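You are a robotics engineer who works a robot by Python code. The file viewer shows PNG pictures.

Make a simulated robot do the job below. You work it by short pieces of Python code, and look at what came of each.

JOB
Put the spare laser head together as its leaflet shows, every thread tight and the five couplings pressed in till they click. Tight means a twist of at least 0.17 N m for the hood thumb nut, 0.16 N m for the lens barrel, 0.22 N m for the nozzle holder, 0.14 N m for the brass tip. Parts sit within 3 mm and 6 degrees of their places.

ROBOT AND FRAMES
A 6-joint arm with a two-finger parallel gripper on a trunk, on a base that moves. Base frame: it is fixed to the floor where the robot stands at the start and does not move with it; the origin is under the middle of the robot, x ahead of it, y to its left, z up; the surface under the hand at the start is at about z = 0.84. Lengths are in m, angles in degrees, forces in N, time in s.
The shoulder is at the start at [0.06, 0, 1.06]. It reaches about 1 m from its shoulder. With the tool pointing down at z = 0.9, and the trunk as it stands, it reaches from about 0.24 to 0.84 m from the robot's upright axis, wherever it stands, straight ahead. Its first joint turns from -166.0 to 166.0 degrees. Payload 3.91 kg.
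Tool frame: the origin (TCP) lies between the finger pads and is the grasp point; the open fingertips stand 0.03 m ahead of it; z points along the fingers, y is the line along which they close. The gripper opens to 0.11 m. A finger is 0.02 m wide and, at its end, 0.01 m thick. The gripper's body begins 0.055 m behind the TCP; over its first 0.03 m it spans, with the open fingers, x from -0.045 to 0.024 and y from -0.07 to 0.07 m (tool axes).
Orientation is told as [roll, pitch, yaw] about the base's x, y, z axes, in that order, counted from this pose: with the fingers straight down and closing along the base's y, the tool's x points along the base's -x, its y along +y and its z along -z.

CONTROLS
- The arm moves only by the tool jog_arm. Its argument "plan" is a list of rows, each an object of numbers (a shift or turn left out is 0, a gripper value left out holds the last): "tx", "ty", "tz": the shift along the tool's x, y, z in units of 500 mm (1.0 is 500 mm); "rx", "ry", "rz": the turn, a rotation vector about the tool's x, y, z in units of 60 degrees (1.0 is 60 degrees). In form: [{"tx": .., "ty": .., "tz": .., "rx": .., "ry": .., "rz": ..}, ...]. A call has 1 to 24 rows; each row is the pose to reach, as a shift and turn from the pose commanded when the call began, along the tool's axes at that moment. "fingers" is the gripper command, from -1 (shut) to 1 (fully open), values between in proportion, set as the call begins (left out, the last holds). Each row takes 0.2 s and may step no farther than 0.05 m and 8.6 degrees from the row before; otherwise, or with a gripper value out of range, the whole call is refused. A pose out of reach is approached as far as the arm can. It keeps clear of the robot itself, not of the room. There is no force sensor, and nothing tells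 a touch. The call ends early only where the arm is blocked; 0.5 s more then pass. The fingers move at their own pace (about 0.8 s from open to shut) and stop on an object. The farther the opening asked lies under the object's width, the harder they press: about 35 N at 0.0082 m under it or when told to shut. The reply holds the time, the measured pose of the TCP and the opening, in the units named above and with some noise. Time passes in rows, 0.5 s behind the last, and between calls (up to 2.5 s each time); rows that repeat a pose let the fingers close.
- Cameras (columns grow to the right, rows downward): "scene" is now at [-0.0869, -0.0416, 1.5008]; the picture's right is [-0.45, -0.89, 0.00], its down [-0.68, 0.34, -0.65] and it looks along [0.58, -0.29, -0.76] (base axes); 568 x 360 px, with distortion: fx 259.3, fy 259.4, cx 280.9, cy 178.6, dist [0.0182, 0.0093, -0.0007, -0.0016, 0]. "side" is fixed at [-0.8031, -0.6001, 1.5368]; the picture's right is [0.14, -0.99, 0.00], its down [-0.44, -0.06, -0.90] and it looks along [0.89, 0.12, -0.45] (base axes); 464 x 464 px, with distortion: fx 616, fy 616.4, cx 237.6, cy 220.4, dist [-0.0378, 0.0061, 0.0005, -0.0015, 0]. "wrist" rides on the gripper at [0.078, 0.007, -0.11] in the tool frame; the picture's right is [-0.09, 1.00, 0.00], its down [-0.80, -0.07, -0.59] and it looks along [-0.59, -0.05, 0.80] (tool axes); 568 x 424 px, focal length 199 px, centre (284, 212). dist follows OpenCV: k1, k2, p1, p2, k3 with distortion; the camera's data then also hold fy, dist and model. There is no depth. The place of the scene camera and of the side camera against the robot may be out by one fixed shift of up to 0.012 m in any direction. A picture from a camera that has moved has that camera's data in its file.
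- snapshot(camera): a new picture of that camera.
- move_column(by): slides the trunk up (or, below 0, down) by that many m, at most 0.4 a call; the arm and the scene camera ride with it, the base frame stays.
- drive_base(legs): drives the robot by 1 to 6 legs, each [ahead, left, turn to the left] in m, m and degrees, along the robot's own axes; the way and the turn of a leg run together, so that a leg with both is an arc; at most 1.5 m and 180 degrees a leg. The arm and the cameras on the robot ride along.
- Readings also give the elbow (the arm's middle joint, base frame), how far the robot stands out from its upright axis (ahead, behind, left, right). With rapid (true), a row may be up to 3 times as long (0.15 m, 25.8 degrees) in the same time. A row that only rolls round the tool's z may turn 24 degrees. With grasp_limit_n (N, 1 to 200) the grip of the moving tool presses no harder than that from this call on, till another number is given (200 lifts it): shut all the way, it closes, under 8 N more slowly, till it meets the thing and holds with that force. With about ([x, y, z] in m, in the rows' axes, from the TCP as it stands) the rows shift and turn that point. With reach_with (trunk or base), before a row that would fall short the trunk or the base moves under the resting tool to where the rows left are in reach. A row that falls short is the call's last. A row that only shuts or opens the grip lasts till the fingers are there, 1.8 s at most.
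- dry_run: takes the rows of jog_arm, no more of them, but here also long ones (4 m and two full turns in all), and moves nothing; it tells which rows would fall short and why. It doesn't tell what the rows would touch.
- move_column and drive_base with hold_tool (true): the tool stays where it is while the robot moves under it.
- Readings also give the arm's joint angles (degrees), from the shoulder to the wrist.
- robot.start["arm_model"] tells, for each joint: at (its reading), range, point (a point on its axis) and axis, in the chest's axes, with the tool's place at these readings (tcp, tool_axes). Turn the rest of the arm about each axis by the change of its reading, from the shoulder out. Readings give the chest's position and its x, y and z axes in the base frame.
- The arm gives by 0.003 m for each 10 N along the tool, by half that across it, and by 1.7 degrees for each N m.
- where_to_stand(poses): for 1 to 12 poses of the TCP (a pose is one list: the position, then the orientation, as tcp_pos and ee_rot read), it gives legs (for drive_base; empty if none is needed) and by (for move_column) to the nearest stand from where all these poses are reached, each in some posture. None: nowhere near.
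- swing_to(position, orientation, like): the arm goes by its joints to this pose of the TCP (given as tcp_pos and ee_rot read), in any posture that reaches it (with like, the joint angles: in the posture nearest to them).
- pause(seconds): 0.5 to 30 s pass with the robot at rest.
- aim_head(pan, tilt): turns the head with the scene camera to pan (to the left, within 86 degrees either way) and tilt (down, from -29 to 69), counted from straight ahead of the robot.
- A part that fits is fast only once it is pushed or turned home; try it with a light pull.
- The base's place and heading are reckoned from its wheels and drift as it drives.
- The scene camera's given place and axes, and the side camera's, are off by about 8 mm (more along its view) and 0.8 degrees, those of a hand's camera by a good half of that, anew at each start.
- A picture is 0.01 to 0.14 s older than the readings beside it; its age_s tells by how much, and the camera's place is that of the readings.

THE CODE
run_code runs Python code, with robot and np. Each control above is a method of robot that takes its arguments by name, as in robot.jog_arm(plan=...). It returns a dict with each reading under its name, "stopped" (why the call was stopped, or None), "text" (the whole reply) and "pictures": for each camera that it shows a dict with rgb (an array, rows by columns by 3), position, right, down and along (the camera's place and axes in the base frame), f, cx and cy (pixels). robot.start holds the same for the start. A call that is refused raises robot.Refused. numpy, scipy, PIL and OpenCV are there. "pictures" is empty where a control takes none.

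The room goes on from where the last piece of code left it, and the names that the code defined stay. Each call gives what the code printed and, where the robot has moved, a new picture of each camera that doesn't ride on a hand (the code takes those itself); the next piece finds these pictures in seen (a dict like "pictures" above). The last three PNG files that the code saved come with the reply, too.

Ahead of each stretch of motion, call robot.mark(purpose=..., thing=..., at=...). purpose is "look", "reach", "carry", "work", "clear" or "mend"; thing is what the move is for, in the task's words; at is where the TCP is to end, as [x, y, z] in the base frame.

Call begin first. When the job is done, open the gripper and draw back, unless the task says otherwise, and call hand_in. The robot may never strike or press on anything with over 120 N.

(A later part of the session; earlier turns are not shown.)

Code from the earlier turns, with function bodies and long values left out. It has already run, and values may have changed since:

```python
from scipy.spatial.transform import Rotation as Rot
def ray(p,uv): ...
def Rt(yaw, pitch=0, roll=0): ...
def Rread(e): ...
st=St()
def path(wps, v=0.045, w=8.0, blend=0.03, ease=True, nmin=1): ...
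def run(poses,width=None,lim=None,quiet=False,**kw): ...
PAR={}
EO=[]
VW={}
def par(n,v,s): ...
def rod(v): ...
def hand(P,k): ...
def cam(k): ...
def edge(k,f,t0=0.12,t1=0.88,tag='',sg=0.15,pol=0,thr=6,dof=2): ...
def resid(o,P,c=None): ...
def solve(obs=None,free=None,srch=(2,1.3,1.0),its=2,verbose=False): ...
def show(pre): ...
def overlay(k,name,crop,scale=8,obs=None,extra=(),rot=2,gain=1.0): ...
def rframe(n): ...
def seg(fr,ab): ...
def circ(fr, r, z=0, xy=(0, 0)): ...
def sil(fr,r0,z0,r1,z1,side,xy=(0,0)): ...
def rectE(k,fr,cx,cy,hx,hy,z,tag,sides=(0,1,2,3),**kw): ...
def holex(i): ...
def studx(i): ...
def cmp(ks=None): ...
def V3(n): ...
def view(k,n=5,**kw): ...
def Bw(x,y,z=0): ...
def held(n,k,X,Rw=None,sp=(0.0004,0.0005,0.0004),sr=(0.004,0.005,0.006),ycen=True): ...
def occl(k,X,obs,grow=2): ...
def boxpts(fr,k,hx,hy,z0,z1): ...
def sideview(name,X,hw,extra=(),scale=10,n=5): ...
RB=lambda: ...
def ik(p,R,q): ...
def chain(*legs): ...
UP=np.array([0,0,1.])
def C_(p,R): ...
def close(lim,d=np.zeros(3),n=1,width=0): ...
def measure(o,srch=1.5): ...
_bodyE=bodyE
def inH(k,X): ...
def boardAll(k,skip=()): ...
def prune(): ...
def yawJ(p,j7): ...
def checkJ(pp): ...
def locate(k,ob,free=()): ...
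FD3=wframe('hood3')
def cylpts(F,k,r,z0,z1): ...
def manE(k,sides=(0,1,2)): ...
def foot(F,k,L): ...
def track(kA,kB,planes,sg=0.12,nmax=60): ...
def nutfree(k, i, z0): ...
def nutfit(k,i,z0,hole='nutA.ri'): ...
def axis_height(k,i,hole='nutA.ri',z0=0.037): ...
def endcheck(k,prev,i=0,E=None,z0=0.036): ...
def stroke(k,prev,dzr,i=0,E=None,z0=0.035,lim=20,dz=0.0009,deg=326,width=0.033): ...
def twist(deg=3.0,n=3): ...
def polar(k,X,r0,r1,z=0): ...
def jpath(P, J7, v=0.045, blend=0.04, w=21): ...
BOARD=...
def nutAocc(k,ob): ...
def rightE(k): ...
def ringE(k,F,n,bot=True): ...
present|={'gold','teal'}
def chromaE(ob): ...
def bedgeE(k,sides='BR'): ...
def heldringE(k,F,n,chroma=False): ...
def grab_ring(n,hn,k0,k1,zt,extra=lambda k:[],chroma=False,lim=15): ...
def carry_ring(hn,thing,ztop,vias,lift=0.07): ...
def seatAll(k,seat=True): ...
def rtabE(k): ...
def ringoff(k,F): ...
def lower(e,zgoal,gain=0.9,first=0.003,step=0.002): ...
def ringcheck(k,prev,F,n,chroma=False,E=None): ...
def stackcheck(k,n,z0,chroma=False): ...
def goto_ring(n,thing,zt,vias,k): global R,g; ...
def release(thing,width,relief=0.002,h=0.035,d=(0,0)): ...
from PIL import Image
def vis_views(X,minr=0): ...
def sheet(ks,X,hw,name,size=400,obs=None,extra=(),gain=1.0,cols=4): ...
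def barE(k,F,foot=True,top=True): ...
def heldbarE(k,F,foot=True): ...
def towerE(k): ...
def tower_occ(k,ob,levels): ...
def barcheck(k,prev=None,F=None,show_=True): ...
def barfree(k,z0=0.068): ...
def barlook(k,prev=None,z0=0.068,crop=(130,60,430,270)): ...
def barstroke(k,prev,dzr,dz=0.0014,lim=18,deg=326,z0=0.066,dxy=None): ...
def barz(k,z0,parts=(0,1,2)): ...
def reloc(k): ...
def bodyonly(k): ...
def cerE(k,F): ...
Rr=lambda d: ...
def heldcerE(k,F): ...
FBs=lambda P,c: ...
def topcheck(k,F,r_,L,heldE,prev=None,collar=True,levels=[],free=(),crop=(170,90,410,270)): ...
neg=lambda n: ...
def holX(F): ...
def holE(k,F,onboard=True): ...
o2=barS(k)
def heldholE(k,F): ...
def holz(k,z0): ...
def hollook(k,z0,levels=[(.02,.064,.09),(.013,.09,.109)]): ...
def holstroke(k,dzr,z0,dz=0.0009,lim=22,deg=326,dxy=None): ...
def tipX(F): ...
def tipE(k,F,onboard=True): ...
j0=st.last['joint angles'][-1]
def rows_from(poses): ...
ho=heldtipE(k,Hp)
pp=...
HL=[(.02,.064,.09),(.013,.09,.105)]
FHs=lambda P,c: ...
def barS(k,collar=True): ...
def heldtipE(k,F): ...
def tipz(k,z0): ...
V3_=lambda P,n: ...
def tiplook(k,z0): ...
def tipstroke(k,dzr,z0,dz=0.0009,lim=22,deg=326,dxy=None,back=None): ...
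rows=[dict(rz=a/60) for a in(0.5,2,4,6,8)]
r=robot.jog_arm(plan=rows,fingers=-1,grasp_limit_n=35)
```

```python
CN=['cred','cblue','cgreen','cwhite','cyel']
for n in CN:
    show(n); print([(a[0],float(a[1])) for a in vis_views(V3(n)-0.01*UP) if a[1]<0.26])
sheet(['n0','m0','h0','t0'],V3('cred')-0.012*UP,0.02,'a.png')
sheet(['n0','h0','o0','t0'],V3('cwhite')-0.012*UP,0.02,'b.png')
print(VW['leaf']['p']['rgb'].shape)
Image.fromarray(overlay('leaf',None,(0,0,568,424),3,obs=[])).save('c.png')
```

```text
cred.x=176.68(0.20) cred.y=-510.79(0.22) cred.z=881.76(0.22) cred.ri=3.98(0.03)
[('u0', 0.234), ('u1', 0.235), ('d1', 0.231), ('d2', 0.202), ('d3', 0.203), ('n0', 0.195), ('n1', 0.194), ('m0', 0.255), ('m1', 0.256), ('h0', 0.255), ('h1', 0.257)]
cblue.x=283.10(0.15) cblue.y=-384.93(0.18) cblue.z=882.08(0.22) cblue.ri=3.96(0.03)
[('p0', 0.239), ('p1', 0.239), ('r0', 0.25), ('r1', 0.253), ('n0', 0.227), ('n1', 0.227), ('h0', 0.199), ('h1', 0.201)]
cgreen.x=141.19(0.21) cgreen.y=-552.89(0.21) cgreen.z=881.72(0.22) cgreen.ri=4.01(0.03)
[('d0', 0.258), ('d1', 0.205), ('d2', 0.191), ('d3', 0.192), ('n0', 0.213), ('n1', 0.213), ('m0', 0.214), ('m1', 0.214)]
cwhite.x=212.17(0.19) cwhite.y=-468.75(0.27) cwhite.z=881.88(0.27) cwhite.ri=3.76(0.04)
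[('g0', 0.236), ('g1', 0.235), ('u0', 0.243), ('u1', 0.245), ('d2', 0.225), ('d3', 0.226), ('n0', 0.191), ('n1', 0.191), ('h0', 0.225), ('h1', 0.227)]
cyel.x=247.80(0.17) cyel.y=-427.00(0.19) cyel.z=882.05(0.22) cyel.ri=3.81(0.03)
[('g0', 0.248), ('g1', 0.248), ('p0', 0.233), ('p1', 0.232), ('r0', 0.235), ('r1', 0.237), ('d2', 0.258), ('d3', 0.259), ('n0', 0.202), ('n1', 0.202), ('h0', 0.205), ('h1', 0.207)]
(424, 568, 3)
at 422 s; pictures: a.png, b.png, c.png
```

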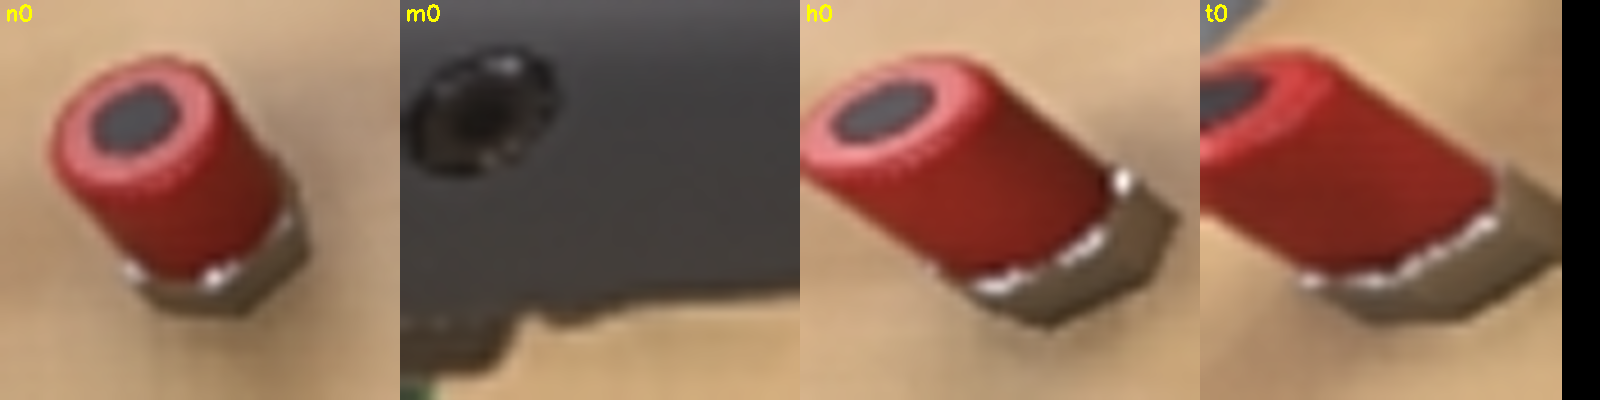

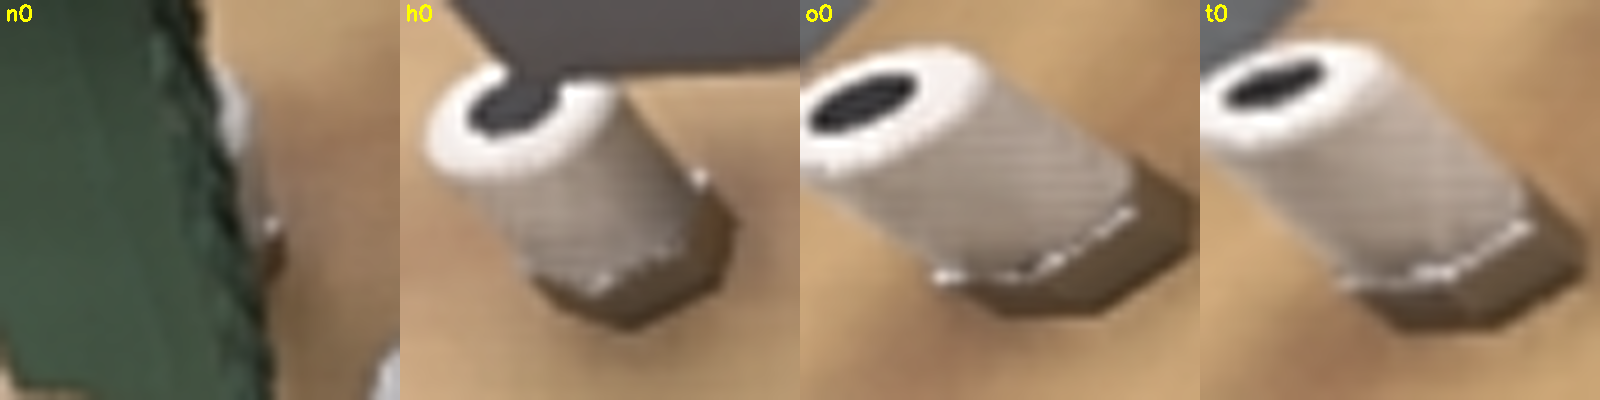

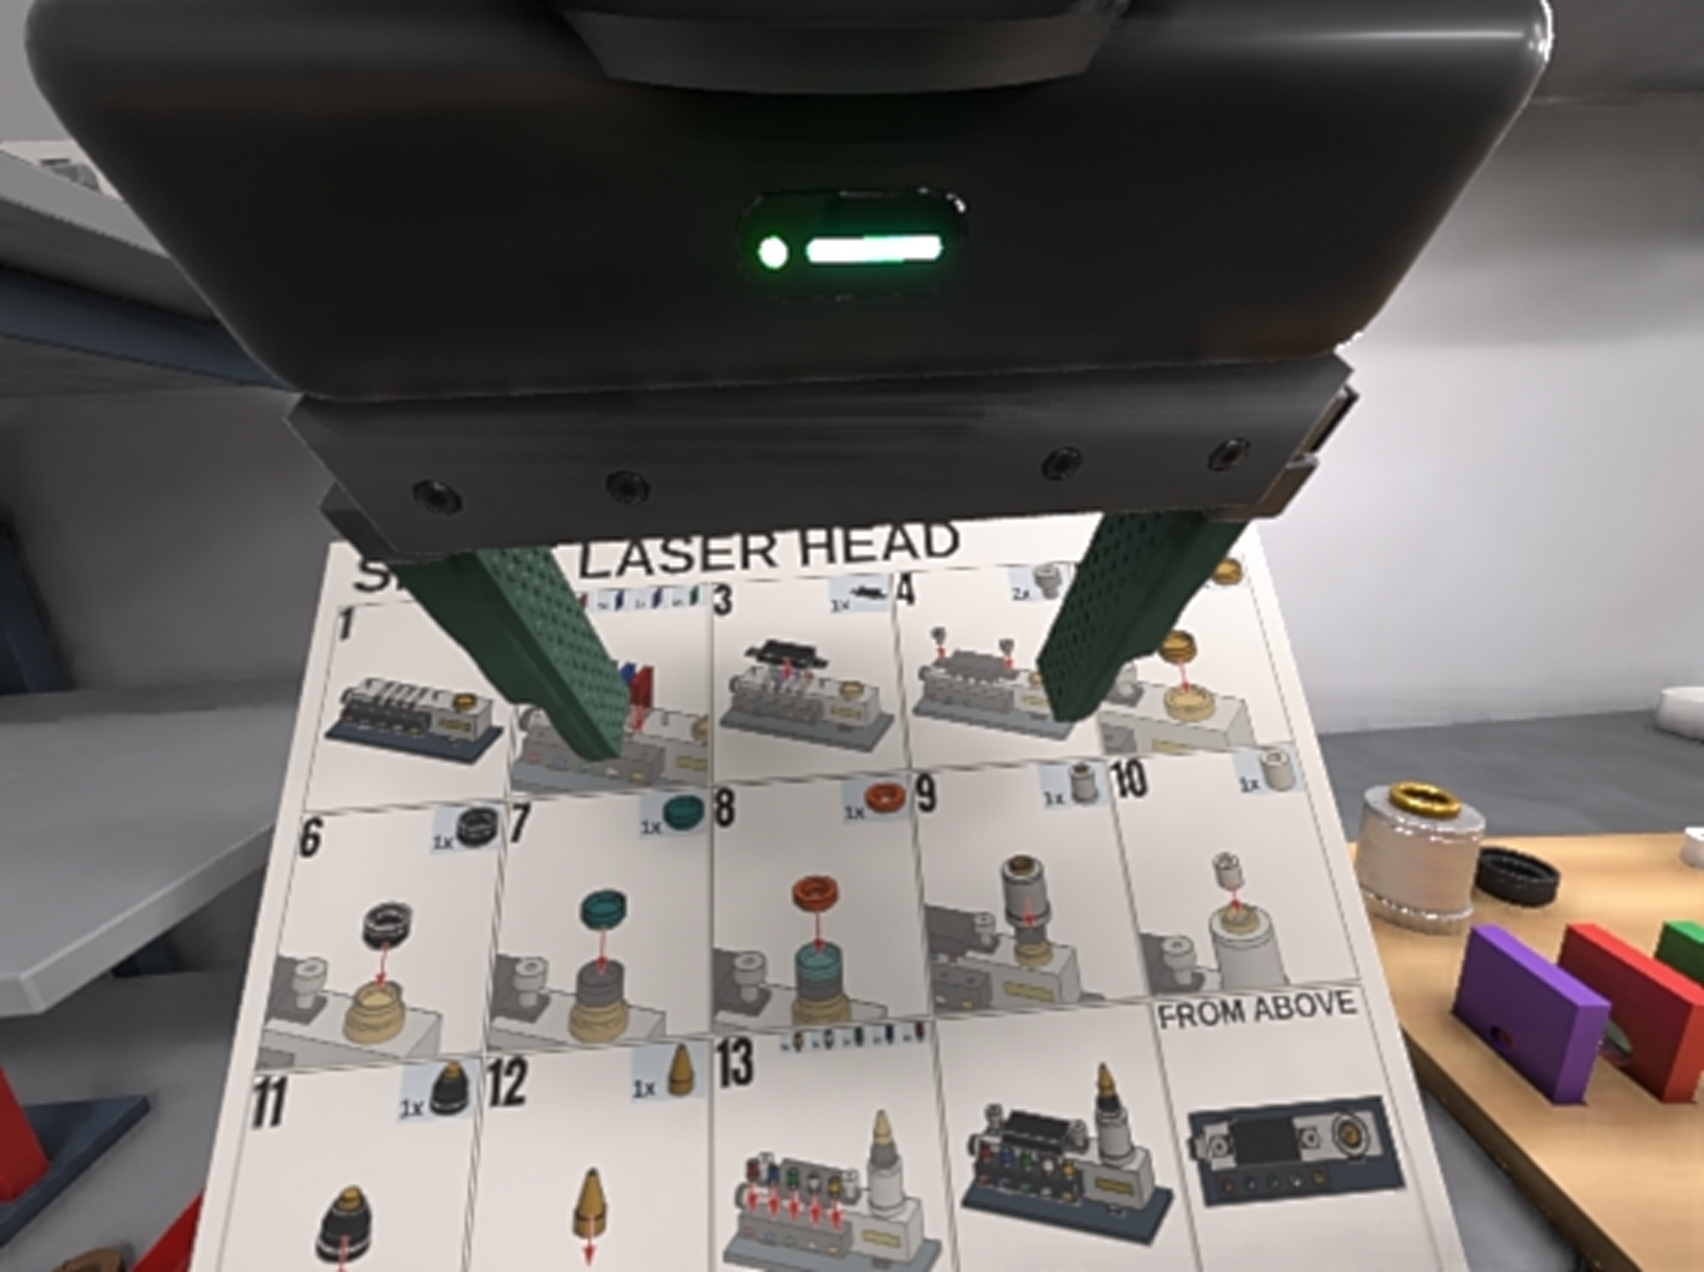

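```python
par('C.r',0.0075,0.001); par('C.hs',0.017,0.001); par('C.h',0.023,0.0005); par('C.rh',0.009,0.001); par('C.L',0.012,0.004); par('C.rs',0.0035,0.001)
def slvE(k,F,chroma=False):
    ob=[edge(k,sil(F,'C.r',-0.0015,'C.r',-0.015,s_),0.0,1.0,'slv',sg=0.2) for s_ in(-1,1)]
    return ob
ob=slvE('n0',rframe('cred'))+slvE('h0',rframe('cred'))+slvE('n0',rframe('cgreen'))+slvE('d2',rframe('cgreen'))+slvE('d2',rframe('cred'))
solve(ob,lambda n:n=='C.r',srch=(2,1)); prune(); show('C.')
F=rframe('cred'); ex=[circ(F,'C.r'),circ(F,'C.r',neg('C.hs')),circ(F,'C.rh',neg('C.hs')),circ(F,'C.rh',neg('C.h'))]
sheet(['n0','d2','h0','u0'],V3('cred')-0.012*UP,0.024,'a.png',extra=ex,obs=ob)
# finger outline in the plane x=+10 mm of the tool, from q10 (opening 24.4)
k='q10'; t_,Rh=hand(PAR,k); p=cam(k)
def ontool(uv,x):
    d=Rh.T@ray(p,uv); c=Rh.T@(p['position']-t_); return (c+d*(x-c[0])/d[0])*1e3
for nm,(x,y) in dict(tip_in=(405,425),tip_out=(365,418),low_out=(343,335),step_out=(303,327),top_out=(232,100)).items():
    print(nm,np.round(ontool((390-(x+.5)/5-.5,260-(y+.5)/5-.5),0.010),1))
sideview('b.png',st.p+0.06*UP,60,scale=8,n=5);
Rc=Rt(np.degrees(PAR['B.a'])-90,20)
for i in(0,4):
    X=Bw(holex(i),'B.hy',0.009); print(np.round(ik(X,Rc,[0,35,75,0,68,50]),1))
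for n in CN: print(n,np.round(ik(V3(n),Rc,[30,35,75,0,68,0]),1))
```

```text
C.r=7.81(0.03) C.hs=17.00(0.00) C.h=23.00(0.00) C.rh=9.00(0.00) C.L=12.00(0.00) C.rs=3.50(0.00)
tip_in [10.  16.9 29.7]
tip_out [10.  22.6 26.3]
low_out [10.  22.5  2.3]
step_out [10.  27.2 -0.4]
top_out [ 10.   26.9 -41.5]
[-30.4  49.9  81.4 -27.1  44.6  87.8]
[-23.2  39.8 104.7 -36.1  30.8  92.4]
cred [ 51.   39.7 110.2  21.8  11.3 -33. ]
cblue [  43.9   39.6  122.8 -150.6   -0.1  145.4]
cgreen [ 59.7  40.9 105.7  26.   16.2 -45. ]
cwhite [ 41.3  39.3 114.9   8.7   5.9 -11.1]
cyel [  22.6   36.4   94.7  145.7   29.4 -130.6]
at 422 s; pictures: a.png, b.png
```

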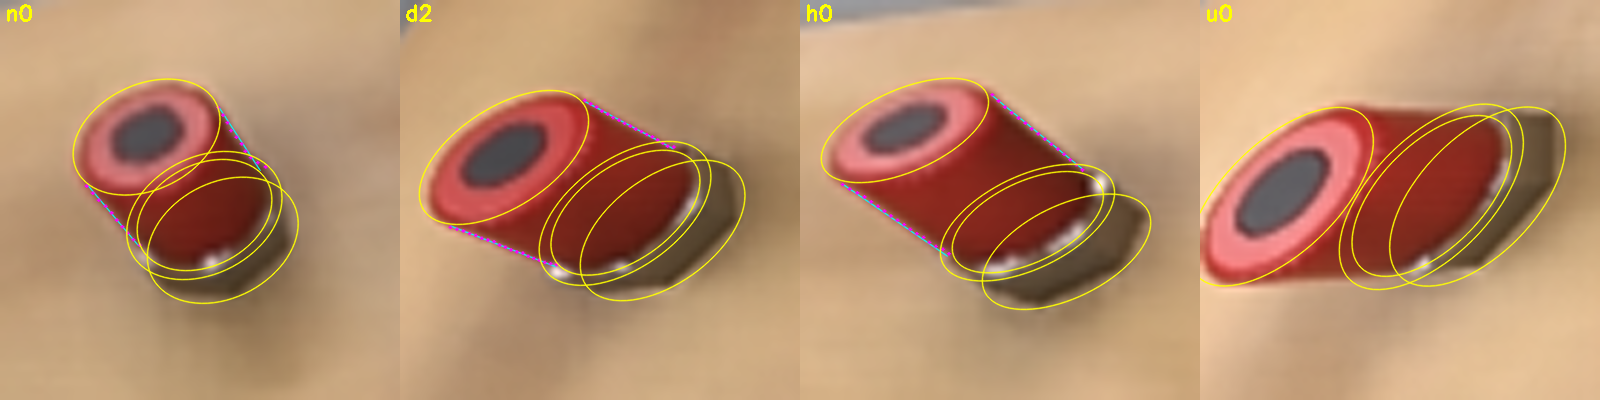

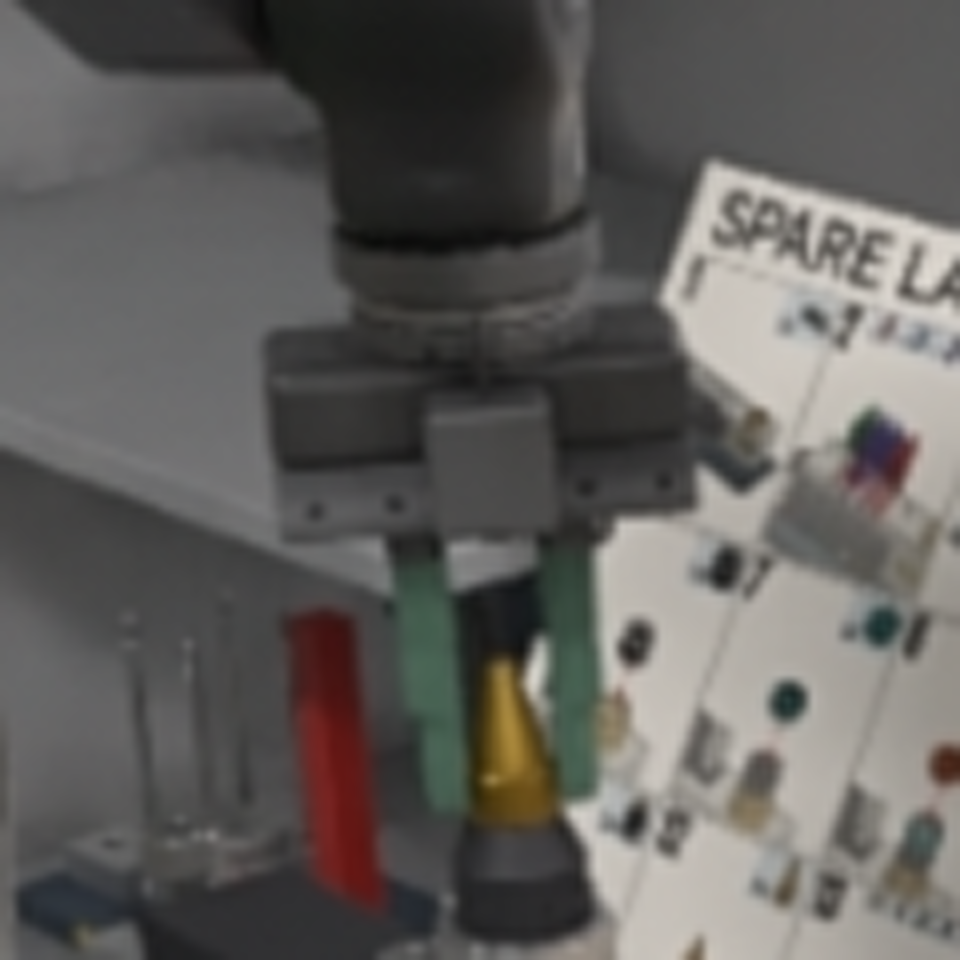

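```python
YC=np.degrees(PAR['B.a'])-90; ZT=0.0165
g=V3('cred')+ZT*UP; R=Rt(YC)
p0=st.p.copy(); ux=st.R[:,0]
robot.mark(purpose='clear',thing='brass tip',at=(p0+0.03*UP-0.03*ux).tolist())
run([(p0+0.0005*UP,Rr(-0.3)),(p0+0.001*UP,Rr(-0.5)),(p0+0.005*UP,Rr(-1)),(p0+0.016*UP-0.008*ux,Rr(-2)),(p0+0.026*UP-0.032*ux,Rr(-5))],width=0.034)
k='q11'; view(k); ob=[o for o in towerE(k) if o['tag'] not in('ht_s','man_r')]; levels=HL+[(.0135,.097,.115),(.004,.115,.146)]; tower_occ(k,ob,[(.0275,0,.066)]+levels); o2=barS(k,False); tower_occ(k,o2[:1],levels)
locate(k,ob+o2); z,ho=tipz(k,0.0977); overlay(k,'b.png',(190,30,390,230),5,obs=ob+o2+ho,gain=1.2)
robot.mark(purpose='reach',thing='red coupling',at=g.tolist())
j1=-(YC-yawJ(g,0)); j0=st.last['joint angles'][-1]
pp=chain(lambda:jpath([[0.30,-0.30,1.04],C_(g+0.06*UP,R)[0],C_(g+0.016*UP,R)[0]],[j0-65,j1,j1]),lambda:path([C_(g,R)],v=0.008,ease=False))
run(checkJ(pp),rapid=True)
def arrive(k,n):
    view(k); ob=boardAll(k)+bedgeE(k,'FB')
    for m in present: occl(k,cylpts(rframe(m),k,.009,0,-.023),[o for o in ob if o['tag']!=m])
    locate(k,ob); print(n,'in hand',inH(k,V3(n))*1e3); overlay(k,'a.png',(0,0,568,270),3,gain=1.1)
arrive('e0','cred')
```

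```text
t 423.6 cmd [ 0.3913 -0.1664  1.0779] err mm [-1.7  0.7  2.3] rot [0.22 0.   0.07] w 0.0343 J7 159.4 stop None
Traceback (most recent call last):
  File "code158", line 6, in <module>
    k='q11'; view(k); ob=[o for o in towerE(k) if o['tag'] not in('ht_s','man_r')]; levels=HL+[(.0135,.097,.115),(.004,.115,.146)]; tower_occ(k,ob,[(.0275,0,.066)]+levels); o2=barS(k,False); tower_occ(k,o2[:1],levels)
             ~~~~^^^
  File "code17", line 18, in view
    p=look(k,n); addview(k,p,**kw); return p
                 ~~~~~~~^^^^^^^^^^
  File "code13", line 16, in addview
    t,R=prior or handprior(p); VW[k]=dict(p=p,t=t,R=R,fixed=False)
                 ~~~~~~~~~^^^
  File "code11", line 19, in handprior
    Rr=Rread(p['read']['ee_rot']); Rcam=Rc(p)@M0R.T
                                        ~~^^^
TypeError: 'numpy.ndarray' object is not callable
at 424 s; pictures: scene, side
```

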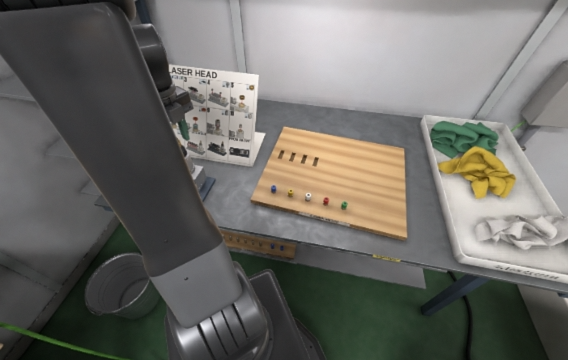

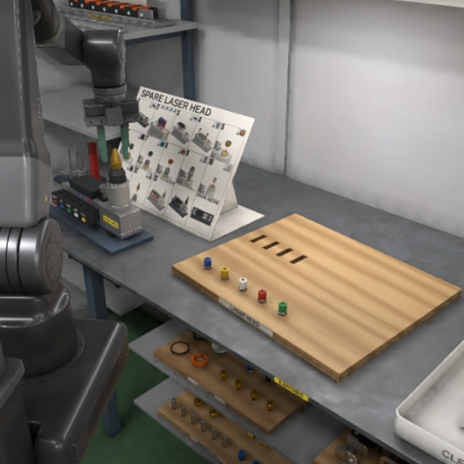

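```python
import linecache,re
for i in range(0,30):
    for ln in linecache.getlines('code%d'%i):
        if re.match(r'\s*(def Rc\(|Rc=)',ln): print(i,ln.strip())
def Rc(p): return np.stack([p['right'],p['down'],p['along']],1)
k='q11'; view(k); ob=[o for o in towerE(k) if o['tag'] not in('ht_s','man_r')]; levels=HL+[(.0135,.097,.115),(.004,.115,.146)]; tower_occ(k,ob,[(.0275,0,.066)]+levels); o2=barS(k,False); tower_occ(k,o2[:1],levels)
locate(k,ob+o2); z,ho=tipz(k,0.0977); overlay(k,'b.png',(190,30,390,230),5,obs=ob+o2+ho,gain=1.2);
```

```text
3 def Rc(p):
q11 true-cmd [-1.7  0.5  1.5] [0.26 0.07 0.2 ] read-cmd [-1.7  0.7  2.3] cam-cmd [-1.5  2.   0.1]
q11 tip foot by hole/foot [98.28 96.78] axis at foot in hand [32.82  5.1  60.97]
at 424 s; pictures: b.png
```

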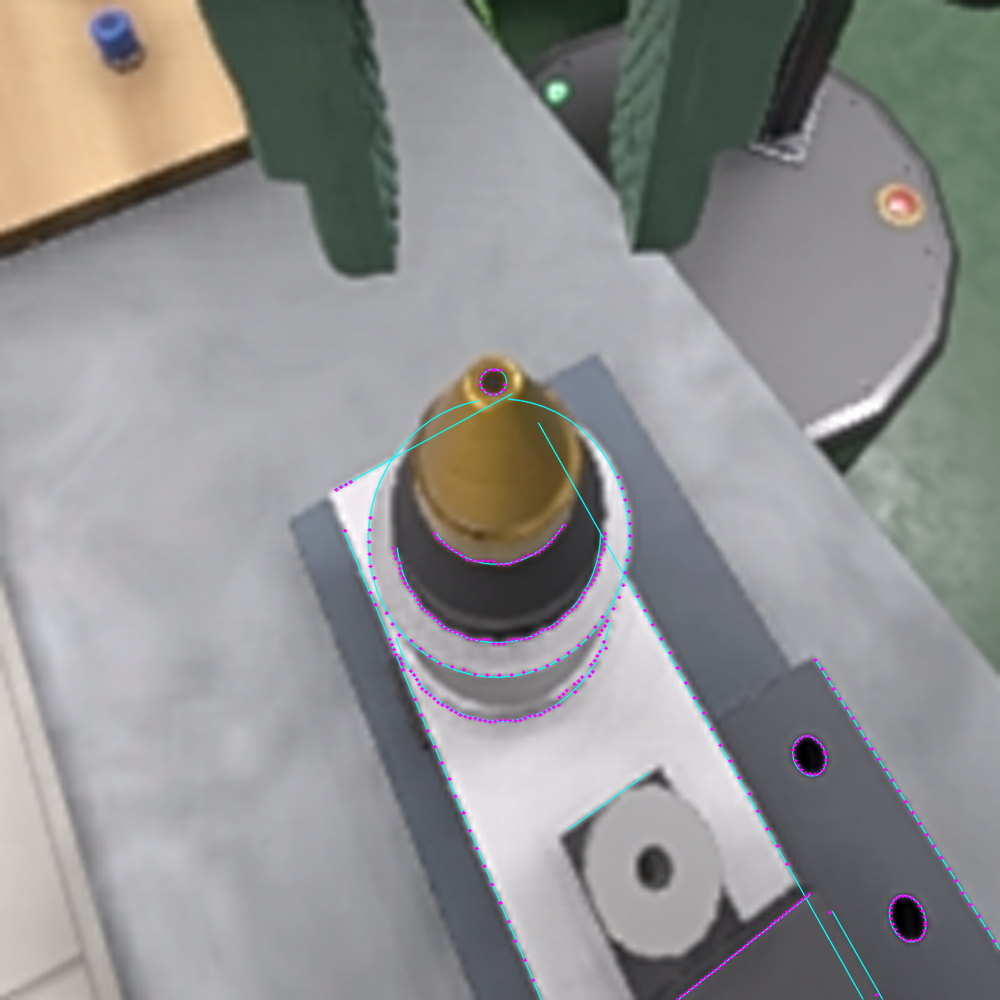

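```python
L_=linecache.getlines('code3'); i=[j for j,l in enumerate(L_) if l.startswith('def Rc(')][0]; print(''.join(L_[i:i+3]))
exec(''.join(L_[i:i+2]))
g=V3('cred')+ZT*UP; R=Rt(YC)
robot.mark(purpose='reach',thing='red coupling',at=g.tolist())
j1=-(YC-yawJ(g,0)); j0=st.last['joint angles'][-1]
pp=chain(lambda:jpath([[0.30,-0.30,1.05],C_(g+0.06*UP,R)[0],C_(g+0.016*UP,R)[0]],[j0-65,j1,j1]),lambda:path([C_(g,R)],v=0.008,ease=False))
run(checkJ(pp),rapid=True)
def arrive(k,n):
    view(k); ob=boardAll(k)+bedgeE(k,'FB')
    for m in present: occl(k,cylpts(rframe(m),k,.009,0,-.023),[o for o in ob if o['tag']!=m])
    locate(k,ob); print(n,'in hand',inH(k,V3(n))*1e3); overlay(k,'a.png',(0,0,568,270),3,gain=1.1)
arrive('e0','cred')
```

```text
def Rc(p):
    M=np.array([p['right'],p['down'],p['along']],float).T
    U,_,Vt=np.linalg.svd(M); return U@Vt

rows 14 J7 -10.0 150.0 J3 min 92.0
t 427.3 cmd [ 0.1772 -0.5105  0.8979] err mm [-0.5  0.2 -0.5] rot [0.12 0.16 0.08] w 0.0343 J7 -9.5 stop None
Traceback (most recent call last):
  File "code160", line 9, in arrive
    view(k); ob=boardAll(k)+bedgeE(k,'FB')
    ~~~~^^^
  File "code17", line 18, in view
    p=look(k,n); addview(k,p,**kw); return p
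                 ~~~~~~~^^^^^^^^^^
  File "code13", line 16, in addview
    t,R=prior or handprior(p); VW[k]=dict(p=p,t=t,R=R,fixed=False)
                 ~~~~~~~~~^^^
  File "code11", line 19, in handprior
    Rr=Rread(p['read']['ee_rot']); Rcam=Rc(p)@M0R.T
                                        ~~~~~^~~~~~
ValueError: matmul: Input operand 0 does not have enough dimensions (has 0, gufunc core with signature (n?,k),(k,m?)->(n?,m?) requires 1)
at 427 s; pictures: scene, side
```

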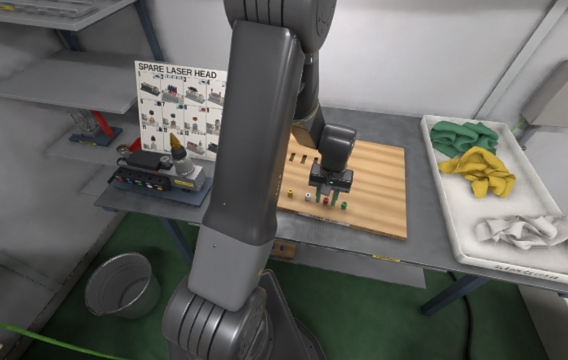

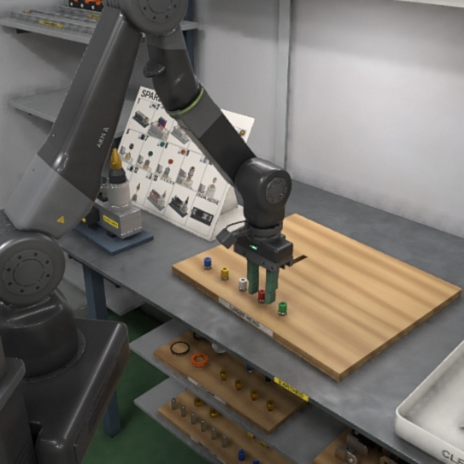

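```python
exec(''.join(L_[i:i+3]))
arrive('e0','cred')
```

```text
e0 true-cmd [-0.   0.3 -0.3] [ 0.18  0.08 -0.05] read-cmd [-0.5  0.2 -0.5] cam-cmd [-0.2  1.2 -0.2]
cred in hand [-0.0376 -0.7459 15.7932]
at 427 s; pictures: a.png
```

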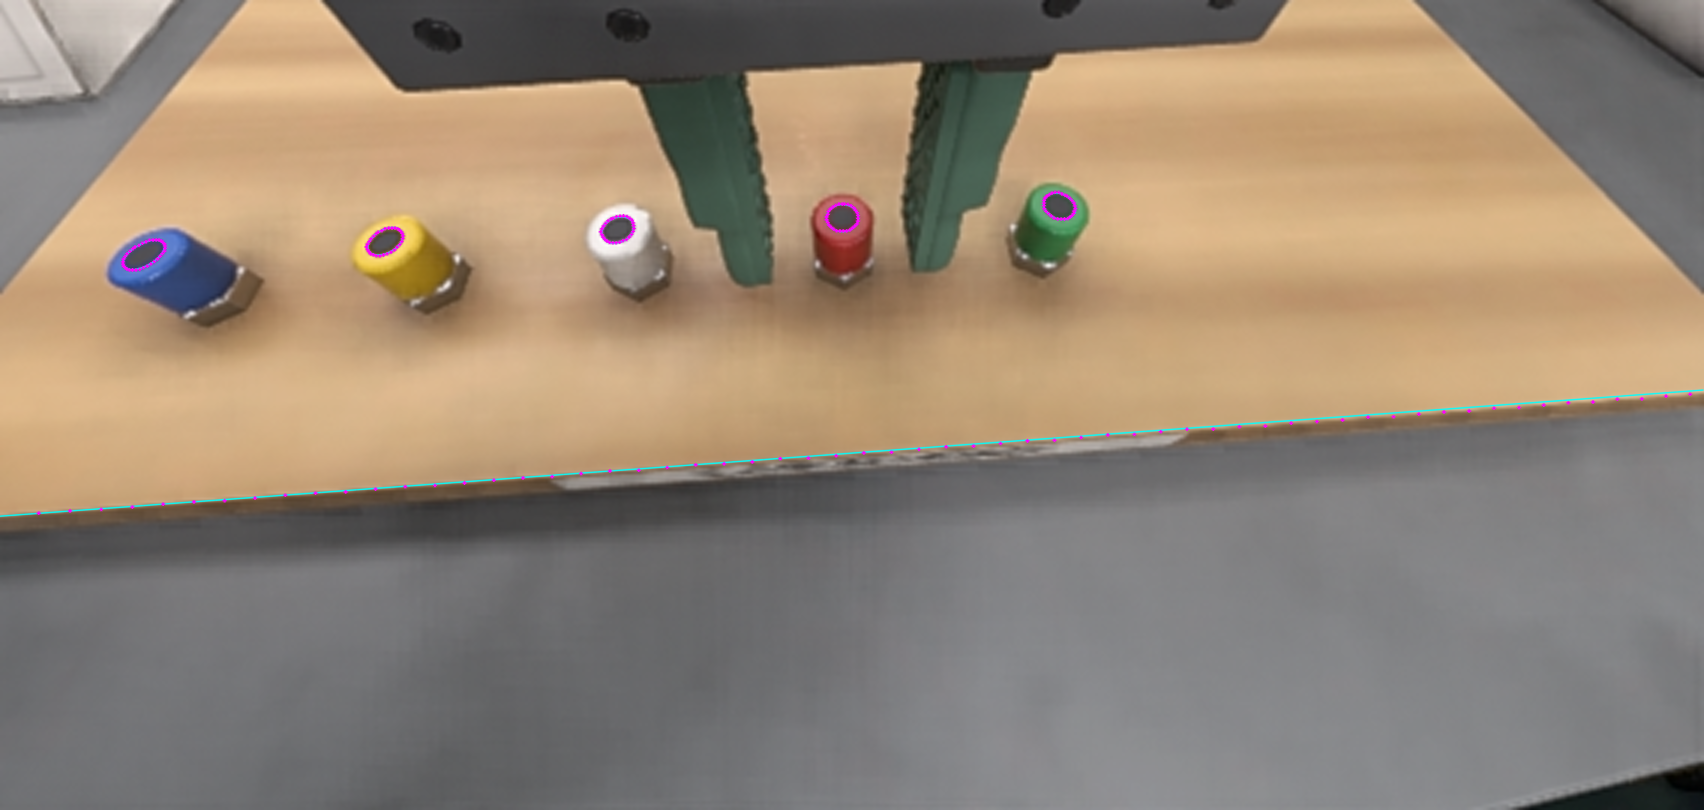

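```python
def hexE(k,F,z=neg('C.h')):
    # frame x points away from the camera for held parts; corners at 180 and 180+-60 degrees
    return [edge(k,seg(F,lambda P,s_=s_:[[-P['C.rh'],0,z(P)],[-P['C.rh']*.5,s_*P['C.rh']*.866,z(P)]]),0.15,0.85,'hex',sg=0.25,thr=4) for s_ in(-1,1)]
par('C.ri',0.004,0.0003)
def heldcE(k,F,hexe=True):
    ob=[edge(k,circ(F,'C.ri'),0,0.98,'c_hole',pol=1,dof=3,thr=3)]+(hexE(k,F) if hexe else [])
    for o in ob:o['nomask']=True
    return ob
def grabC(n,hn,k0,k1):
    q=inH(k0,V3(n)); d=st.R@np.array([0.85*q[0],0.85*q[1],0.8*(q[2]-ZT)]); r=close(35,d,n=2)
    present.discard(n); view(k1); ob=boardAll(k1)+bedgeE(k1,'F'); solve(ob,lambda m:m.startswith(k1+'.'),srch=(3,2,1))
    ob+=track(k0,k1,[BOARD],sg=0.2); solve(ob,lambda m:m.startswith(k1+'.'),srch=(1,)); prune(); cmp([k1]); VW[k1]['contact']=True
    F=held(hn,k1,V3(n),sp=(0.0006,0.0003,0.0003),sr=(0.004,0.015,0.03)); show(hn)
    PAR['C.ri']=PAR[n+'.ri']
    ho=heldcE(k1,F); solve(ho,lambda m:m.startswith(hn+'.'),srch=(1.5,1)); show(hn)
    overlay(k1,'b.png',(255,160,320,225),10,gain=1.2); return F
# hex size from the free-standing neighbours
FW=lambda n:(lambda P,c:(V3_(P,n),rod([0,0,P['B.a']-np.pi/2])))
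ob=sum([hexE('e0',FW(n)) for n in('cred','cwhite','cgreen')],[]); solve(ob,lambda m:m=='C.rh',srch=(2,1)); show('C.')
Hr=grabC('cred','Hr','e0','e1')
```

```text
C.r=7.81(0.03) C.hs=17.00(0.00) C.h=23.00(0.00) C.rh=8.82(0.08) C.L=12.00(0.00) C.rs=3.50(0.00) C.ri=4.00(0.00)
t 428.3 cmd [ 0.1768 -0.511   0.8984] err mm [-0.   1.4  0.2] rot [0.12 0.16 0.08] w 0.0145 J7 -9.6 stop None
e1 true-cmd [-0.2  0.2 -0.5] [ 0.19  0.11 -0.07] read-cmd [-0.   1.4  0.2] cam-cmd [-0.3  0.4 -0.9]
Hr.x=-0.16(0.18) Hr.y=0.00(0.15) Hr.z=16.19(0.27) Hr.rx=0.00(0.18) Hr.ry=-0.21(0.19) Hr.rz=0.00(0.22)
Hr.x=-0.31(0.20) Hr.y=0.06(0.09) Hr.z=16.11(0.28) Hr.rx=0.01(0.22) Hr.ry=-0.00(0.44) Hr.rz=0.52(1.51)
at 428 s; pictures: scene, side, b.png
```

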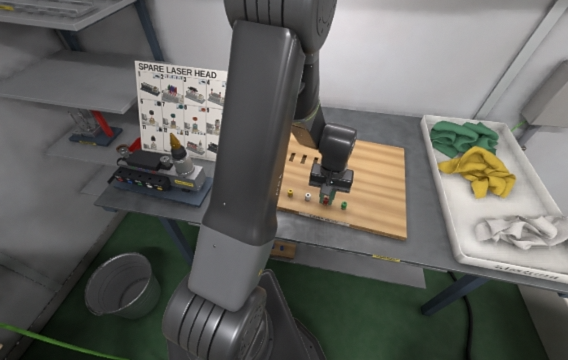

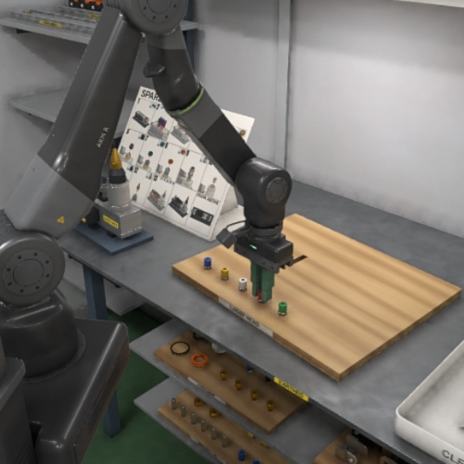

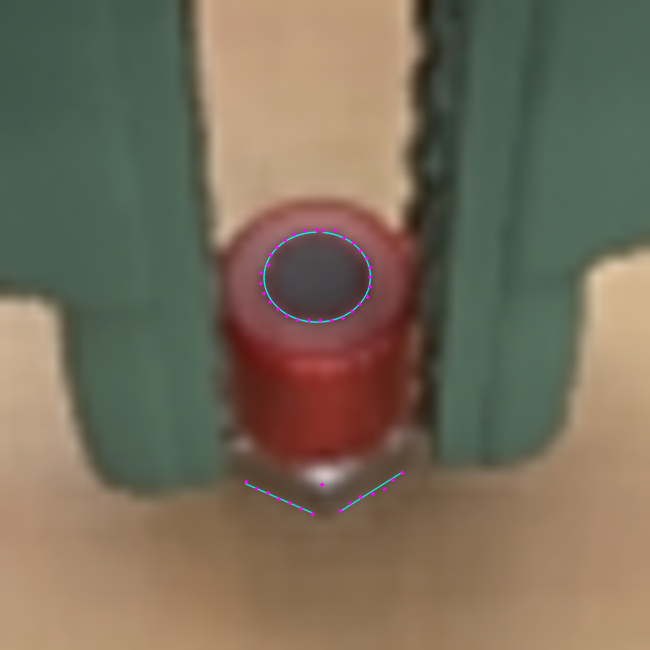

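```python
def carryC(hn,thing,i,gap,Rs=None,vias=None,h=0.025):
    Rs=Rt(YC) if Rs is None else Rs
    tg=Bw(holex(i),'B.hy',PAR['B.hz']+gap+PAR['C.h'])-Rs@V3(hn)
    robot.mark(purpose='carry',thing=thing,at=(tg-gap*UP).tolist())
    p0=st.p.copy(); vias=vias or [Bw(-0.10,0.10,0.075),Bw(0.085,0.10,0.08)]
    pp=chain(lambda:path([(p0+0.020*UP,st.R)],v=0.010,ease=False),
      lambda:path([(p0+0.065*UP,st.R)]+[(v,Rs) for v in vias]+[(tg+h*UP,Rs),C_(tg+0.008*UP,Rs)],blend=0.04),
      lambda:path([C_(tg,Rs)],v=0.004,ease=False))
    return run(checkJ(pp))
done_holes=[]
def frontE(k,F=None,skip=()):
    ob=_bodyE(k,slots=(),sides=(1,3),holes=[i for i in range(5) if i not in done_holes and i not in skip])+manE(k,(0,1))
    occl(k,boxpts(FD3,k,.051,.027,.0155,-.005),[o for o in ob if o['tag'].startswith('top')],1)
    ob+=rectE(k,FD3,0,0,'D.hx','D.hy','D.h','hd',sg=0.3,t0=0.04,t1=0.96)
    for i in(0,1): occl(k,[Bw(studx(i)(PAR)+.0135*np.cos(a),.0135*np.sin(a),z) for a in np.arange(0,6.3,.4) for z in(.0,.035)],ob,1)
    tower_occ(k,ob,[(.0275,0,.066)]+HL)
    for i in done_holes: occl(k,[Bw(holex(i)(PAR)+.0095*np.cos(a),PAR['B.hy']+.0095*np.sin(a),z) for a in np.arange(0,6.3,.4) for z in(-.014,.010)],ob,1)
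    if F is not None: occl(k,np.vstack([cylpts(F,k,.009,0,-.023),cylpts(F,k,.004,-.023,-.023-PAR['C.L'])]),ob,1)
    return ob
def coupcheck(k,F,i,crop=(150,70,430,270),skip=()):
    view(k); ob=frontE(k,F,skip); solve(ob,lambda m:m.startswith(k+'.'),srch=(3,2,1)); prune(); cmp([k])
    ho=heldcE(k,F)
    for o in ho: measure(o,1.5)
    print('held residuals',[np.round(np.median(resid(o,PAR)),2) for o in ho if o['t'] is not None],'hole n',[(o['tag'],len(o['t'])) for o in ob if o['tag'].startswith('hole') and o['t'] is not None]); EO[:]=[o for o in EO if not any(o is h for h in ho)]
    e,tl=foot(F,k,PAR['C.h']+PAR['C.L']); e=e-[holex(i)(PAR),PAR['B.hy'],PAR['B.hz']]; print(k,'stem end vs hole mouth',e*1e3,'hex gap %.2f'%((e[2]+PAR['C.L'])*1e3),tl)
    overlay(k,'a.png',crop,5,obs=ob+ho,gain=1.5); return e
carryC('Hr','red coupling',0,0.022)
e=coupcheck('e2',Hr,0)
sideview('b.png',Bw(holex(0),'B.hy',0.01),25,scale=14,n=6);
```

```text
rows 21 J7 -10.0 63.0 J3 min 68.0
t 433.7 cmd [0.5089 0.0318 0.9676] err mm [-2.  -1.   2.4] rot [0.12 0.16 0.08] w 0.0145 J7 63.1 stop None
e2 true-cmd [-0.9 -0.6  0.9] [0.07 0.19 0.15] read-cmd [-2.  -1.   2.4] cam-cmd [-1.3 -0.2  0.5]
held residuals [np.float64(-0.07), np.float64(-0.44), np.float64(0.5)] hole n [('hole0', 11), ('hole1', 24), ('hole2', 24), ('hole3', 23), ('hole4', 23)]
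e2 stem end vs hole mouth [-0.515   0.3093 10.4807] hex gap 22.48 [ 0.08 -0.19]
at 434 s; pictures: scene, side, a.png, b.png
```

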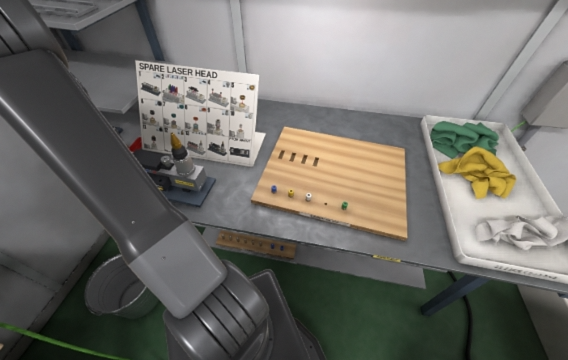

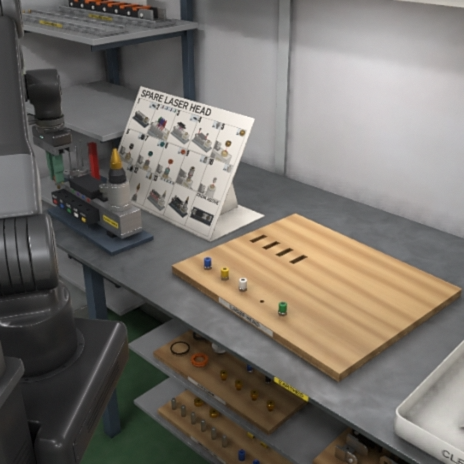

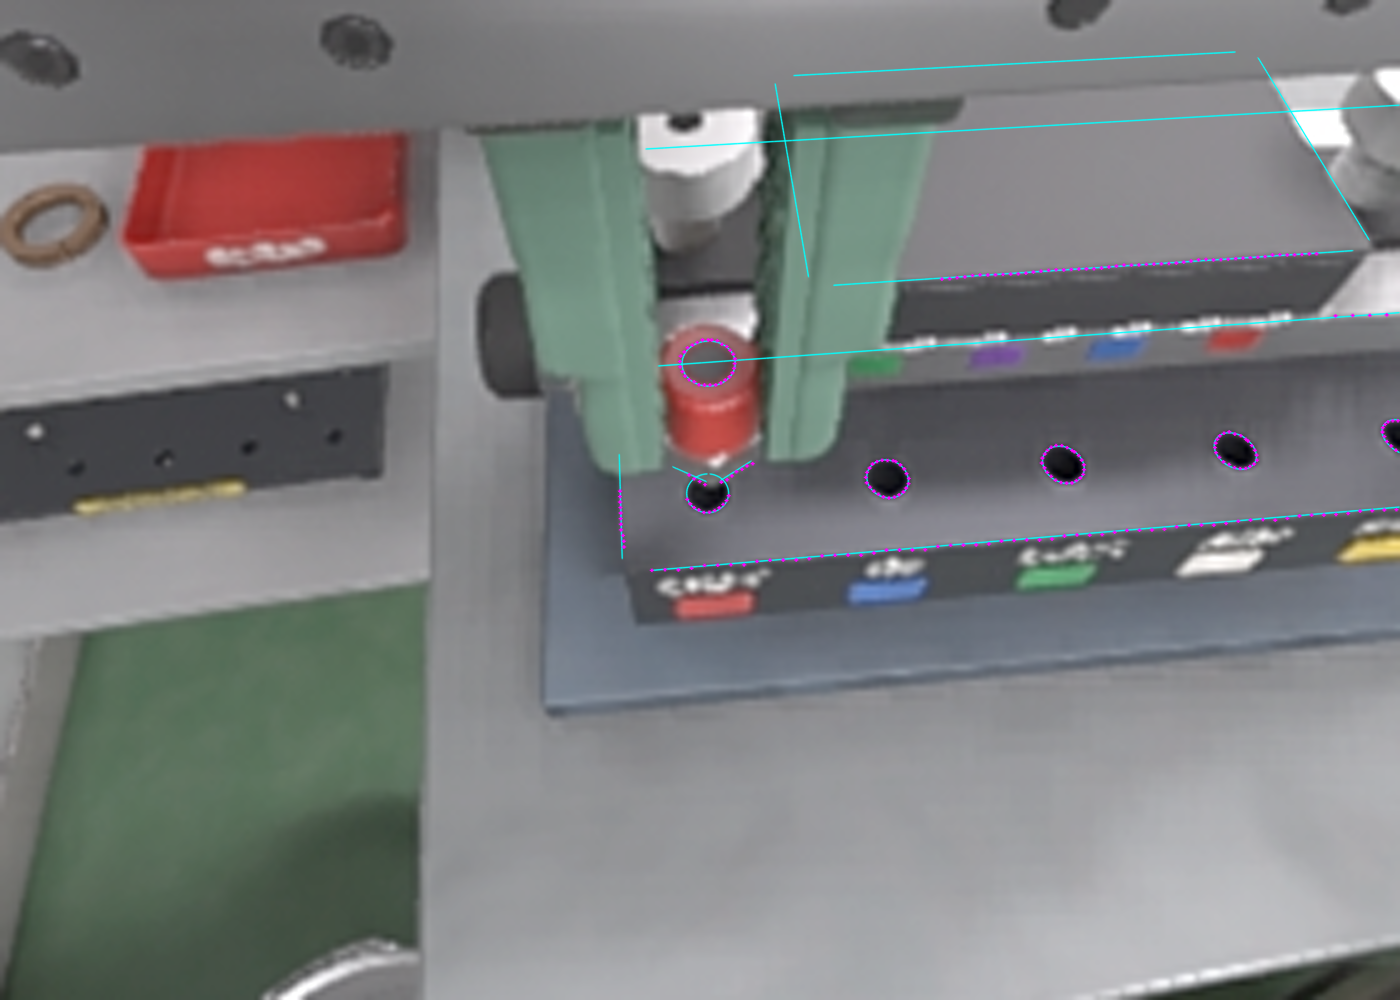

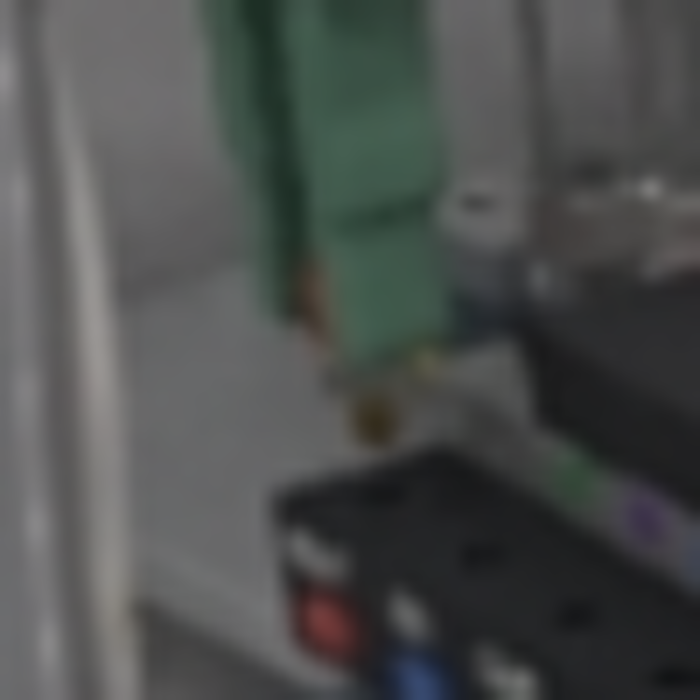

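```python
a=st.p-RB()@np.array([0.7*e[0],0.7*e[1],0])
run([(a-z*UP,st.R) for z in(0.002,0.005,0.0077)])
e=coupcheck('e3',Hr,0)
```

```text
t 434.7 cmd [0.5093 0.032  0.9599] err mm [-0.6  0.3  1.8] rot [0.05 0.22 0.08] w 0.0145 J7 63.2 stop None
e3 true-cmd [-0.5 -0.1  1.7] [0.07 0.25 0.16] read-cmd [-0.6  0.3  1.8] cam-cmd [-0.9  0.3  2. ]
held residuals [np.float64(-0.08), np.float64(-0.45), np.float64(0.47)] hole n [('hole0', 4), ('hole1', 25), ('hole2', 24), ('hole3', 24), ('hole4', 24)]
e3 stem end vs hole mouth [0.4028 0.1349 3.5826] hex gap 15.58 [ 0.12 -0.24]
at 435 s; pictures: scene, side, a.png
```

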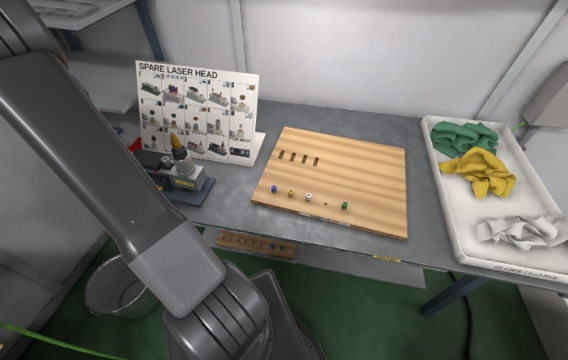

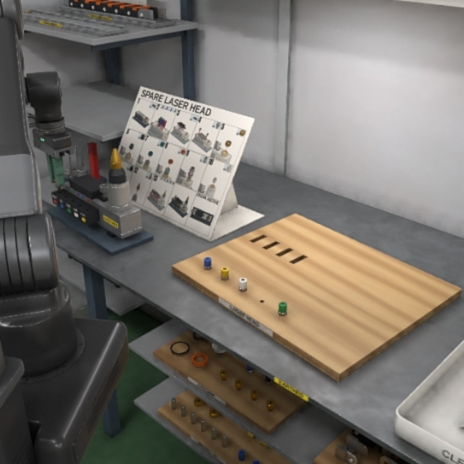

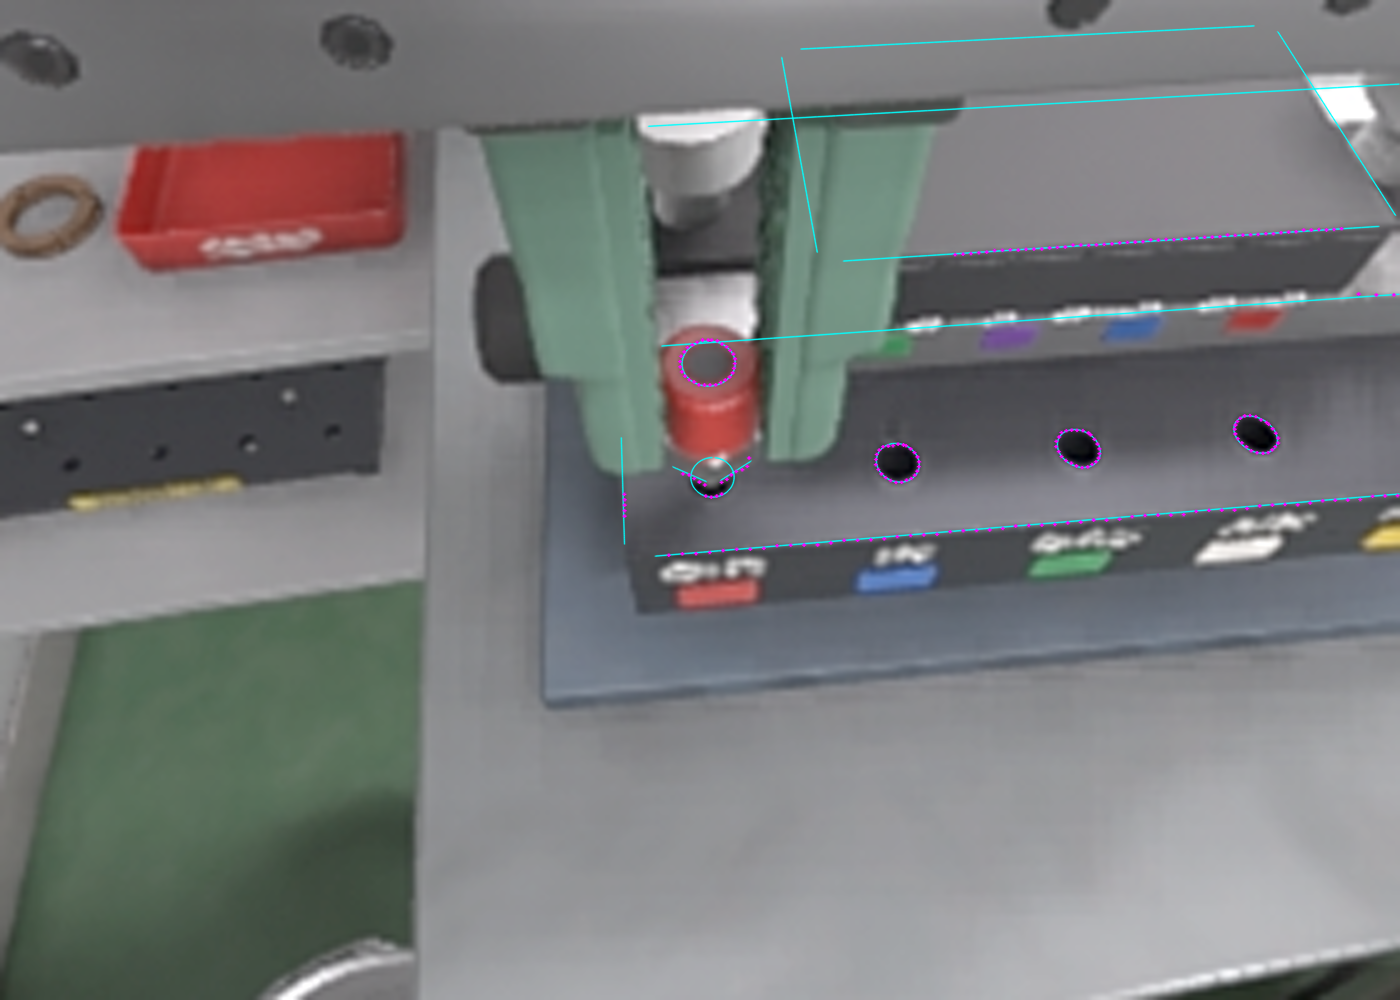

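```python
lower(e,-0.0065,gain=0.8,first=0.003,step=0.002)
e=coupcheck('e4',Hr,0)
```

```text
t 436.3 cmd [0.5092 0.0317 0.9498] err mm [-0.9  0.2  2.3] rot [0.06 0.08 0.08] w 0.0145 J7 63.3 stop None
e4 true-cmd [-0.9  0.1  2.6] [0.02 0.12 0.15] read-cmd [-0.9  0.2  2.3] cam-cmd [-0.8  0.2  1.8]
held residuals [np.float64(-0.13), np.float64(-0.19), np.float64(0.27)] hole n [('hole1', 25), ('hole2', 25), ('hole3', 25), ('hole4', 25)]
e4 stem end vs hole mouth [ 0.0266  0.3167 -5.6162] hex gap 6.38 [ 0.07 -0.1 ]
at 436 s; pictures: scene, side, a.png
```

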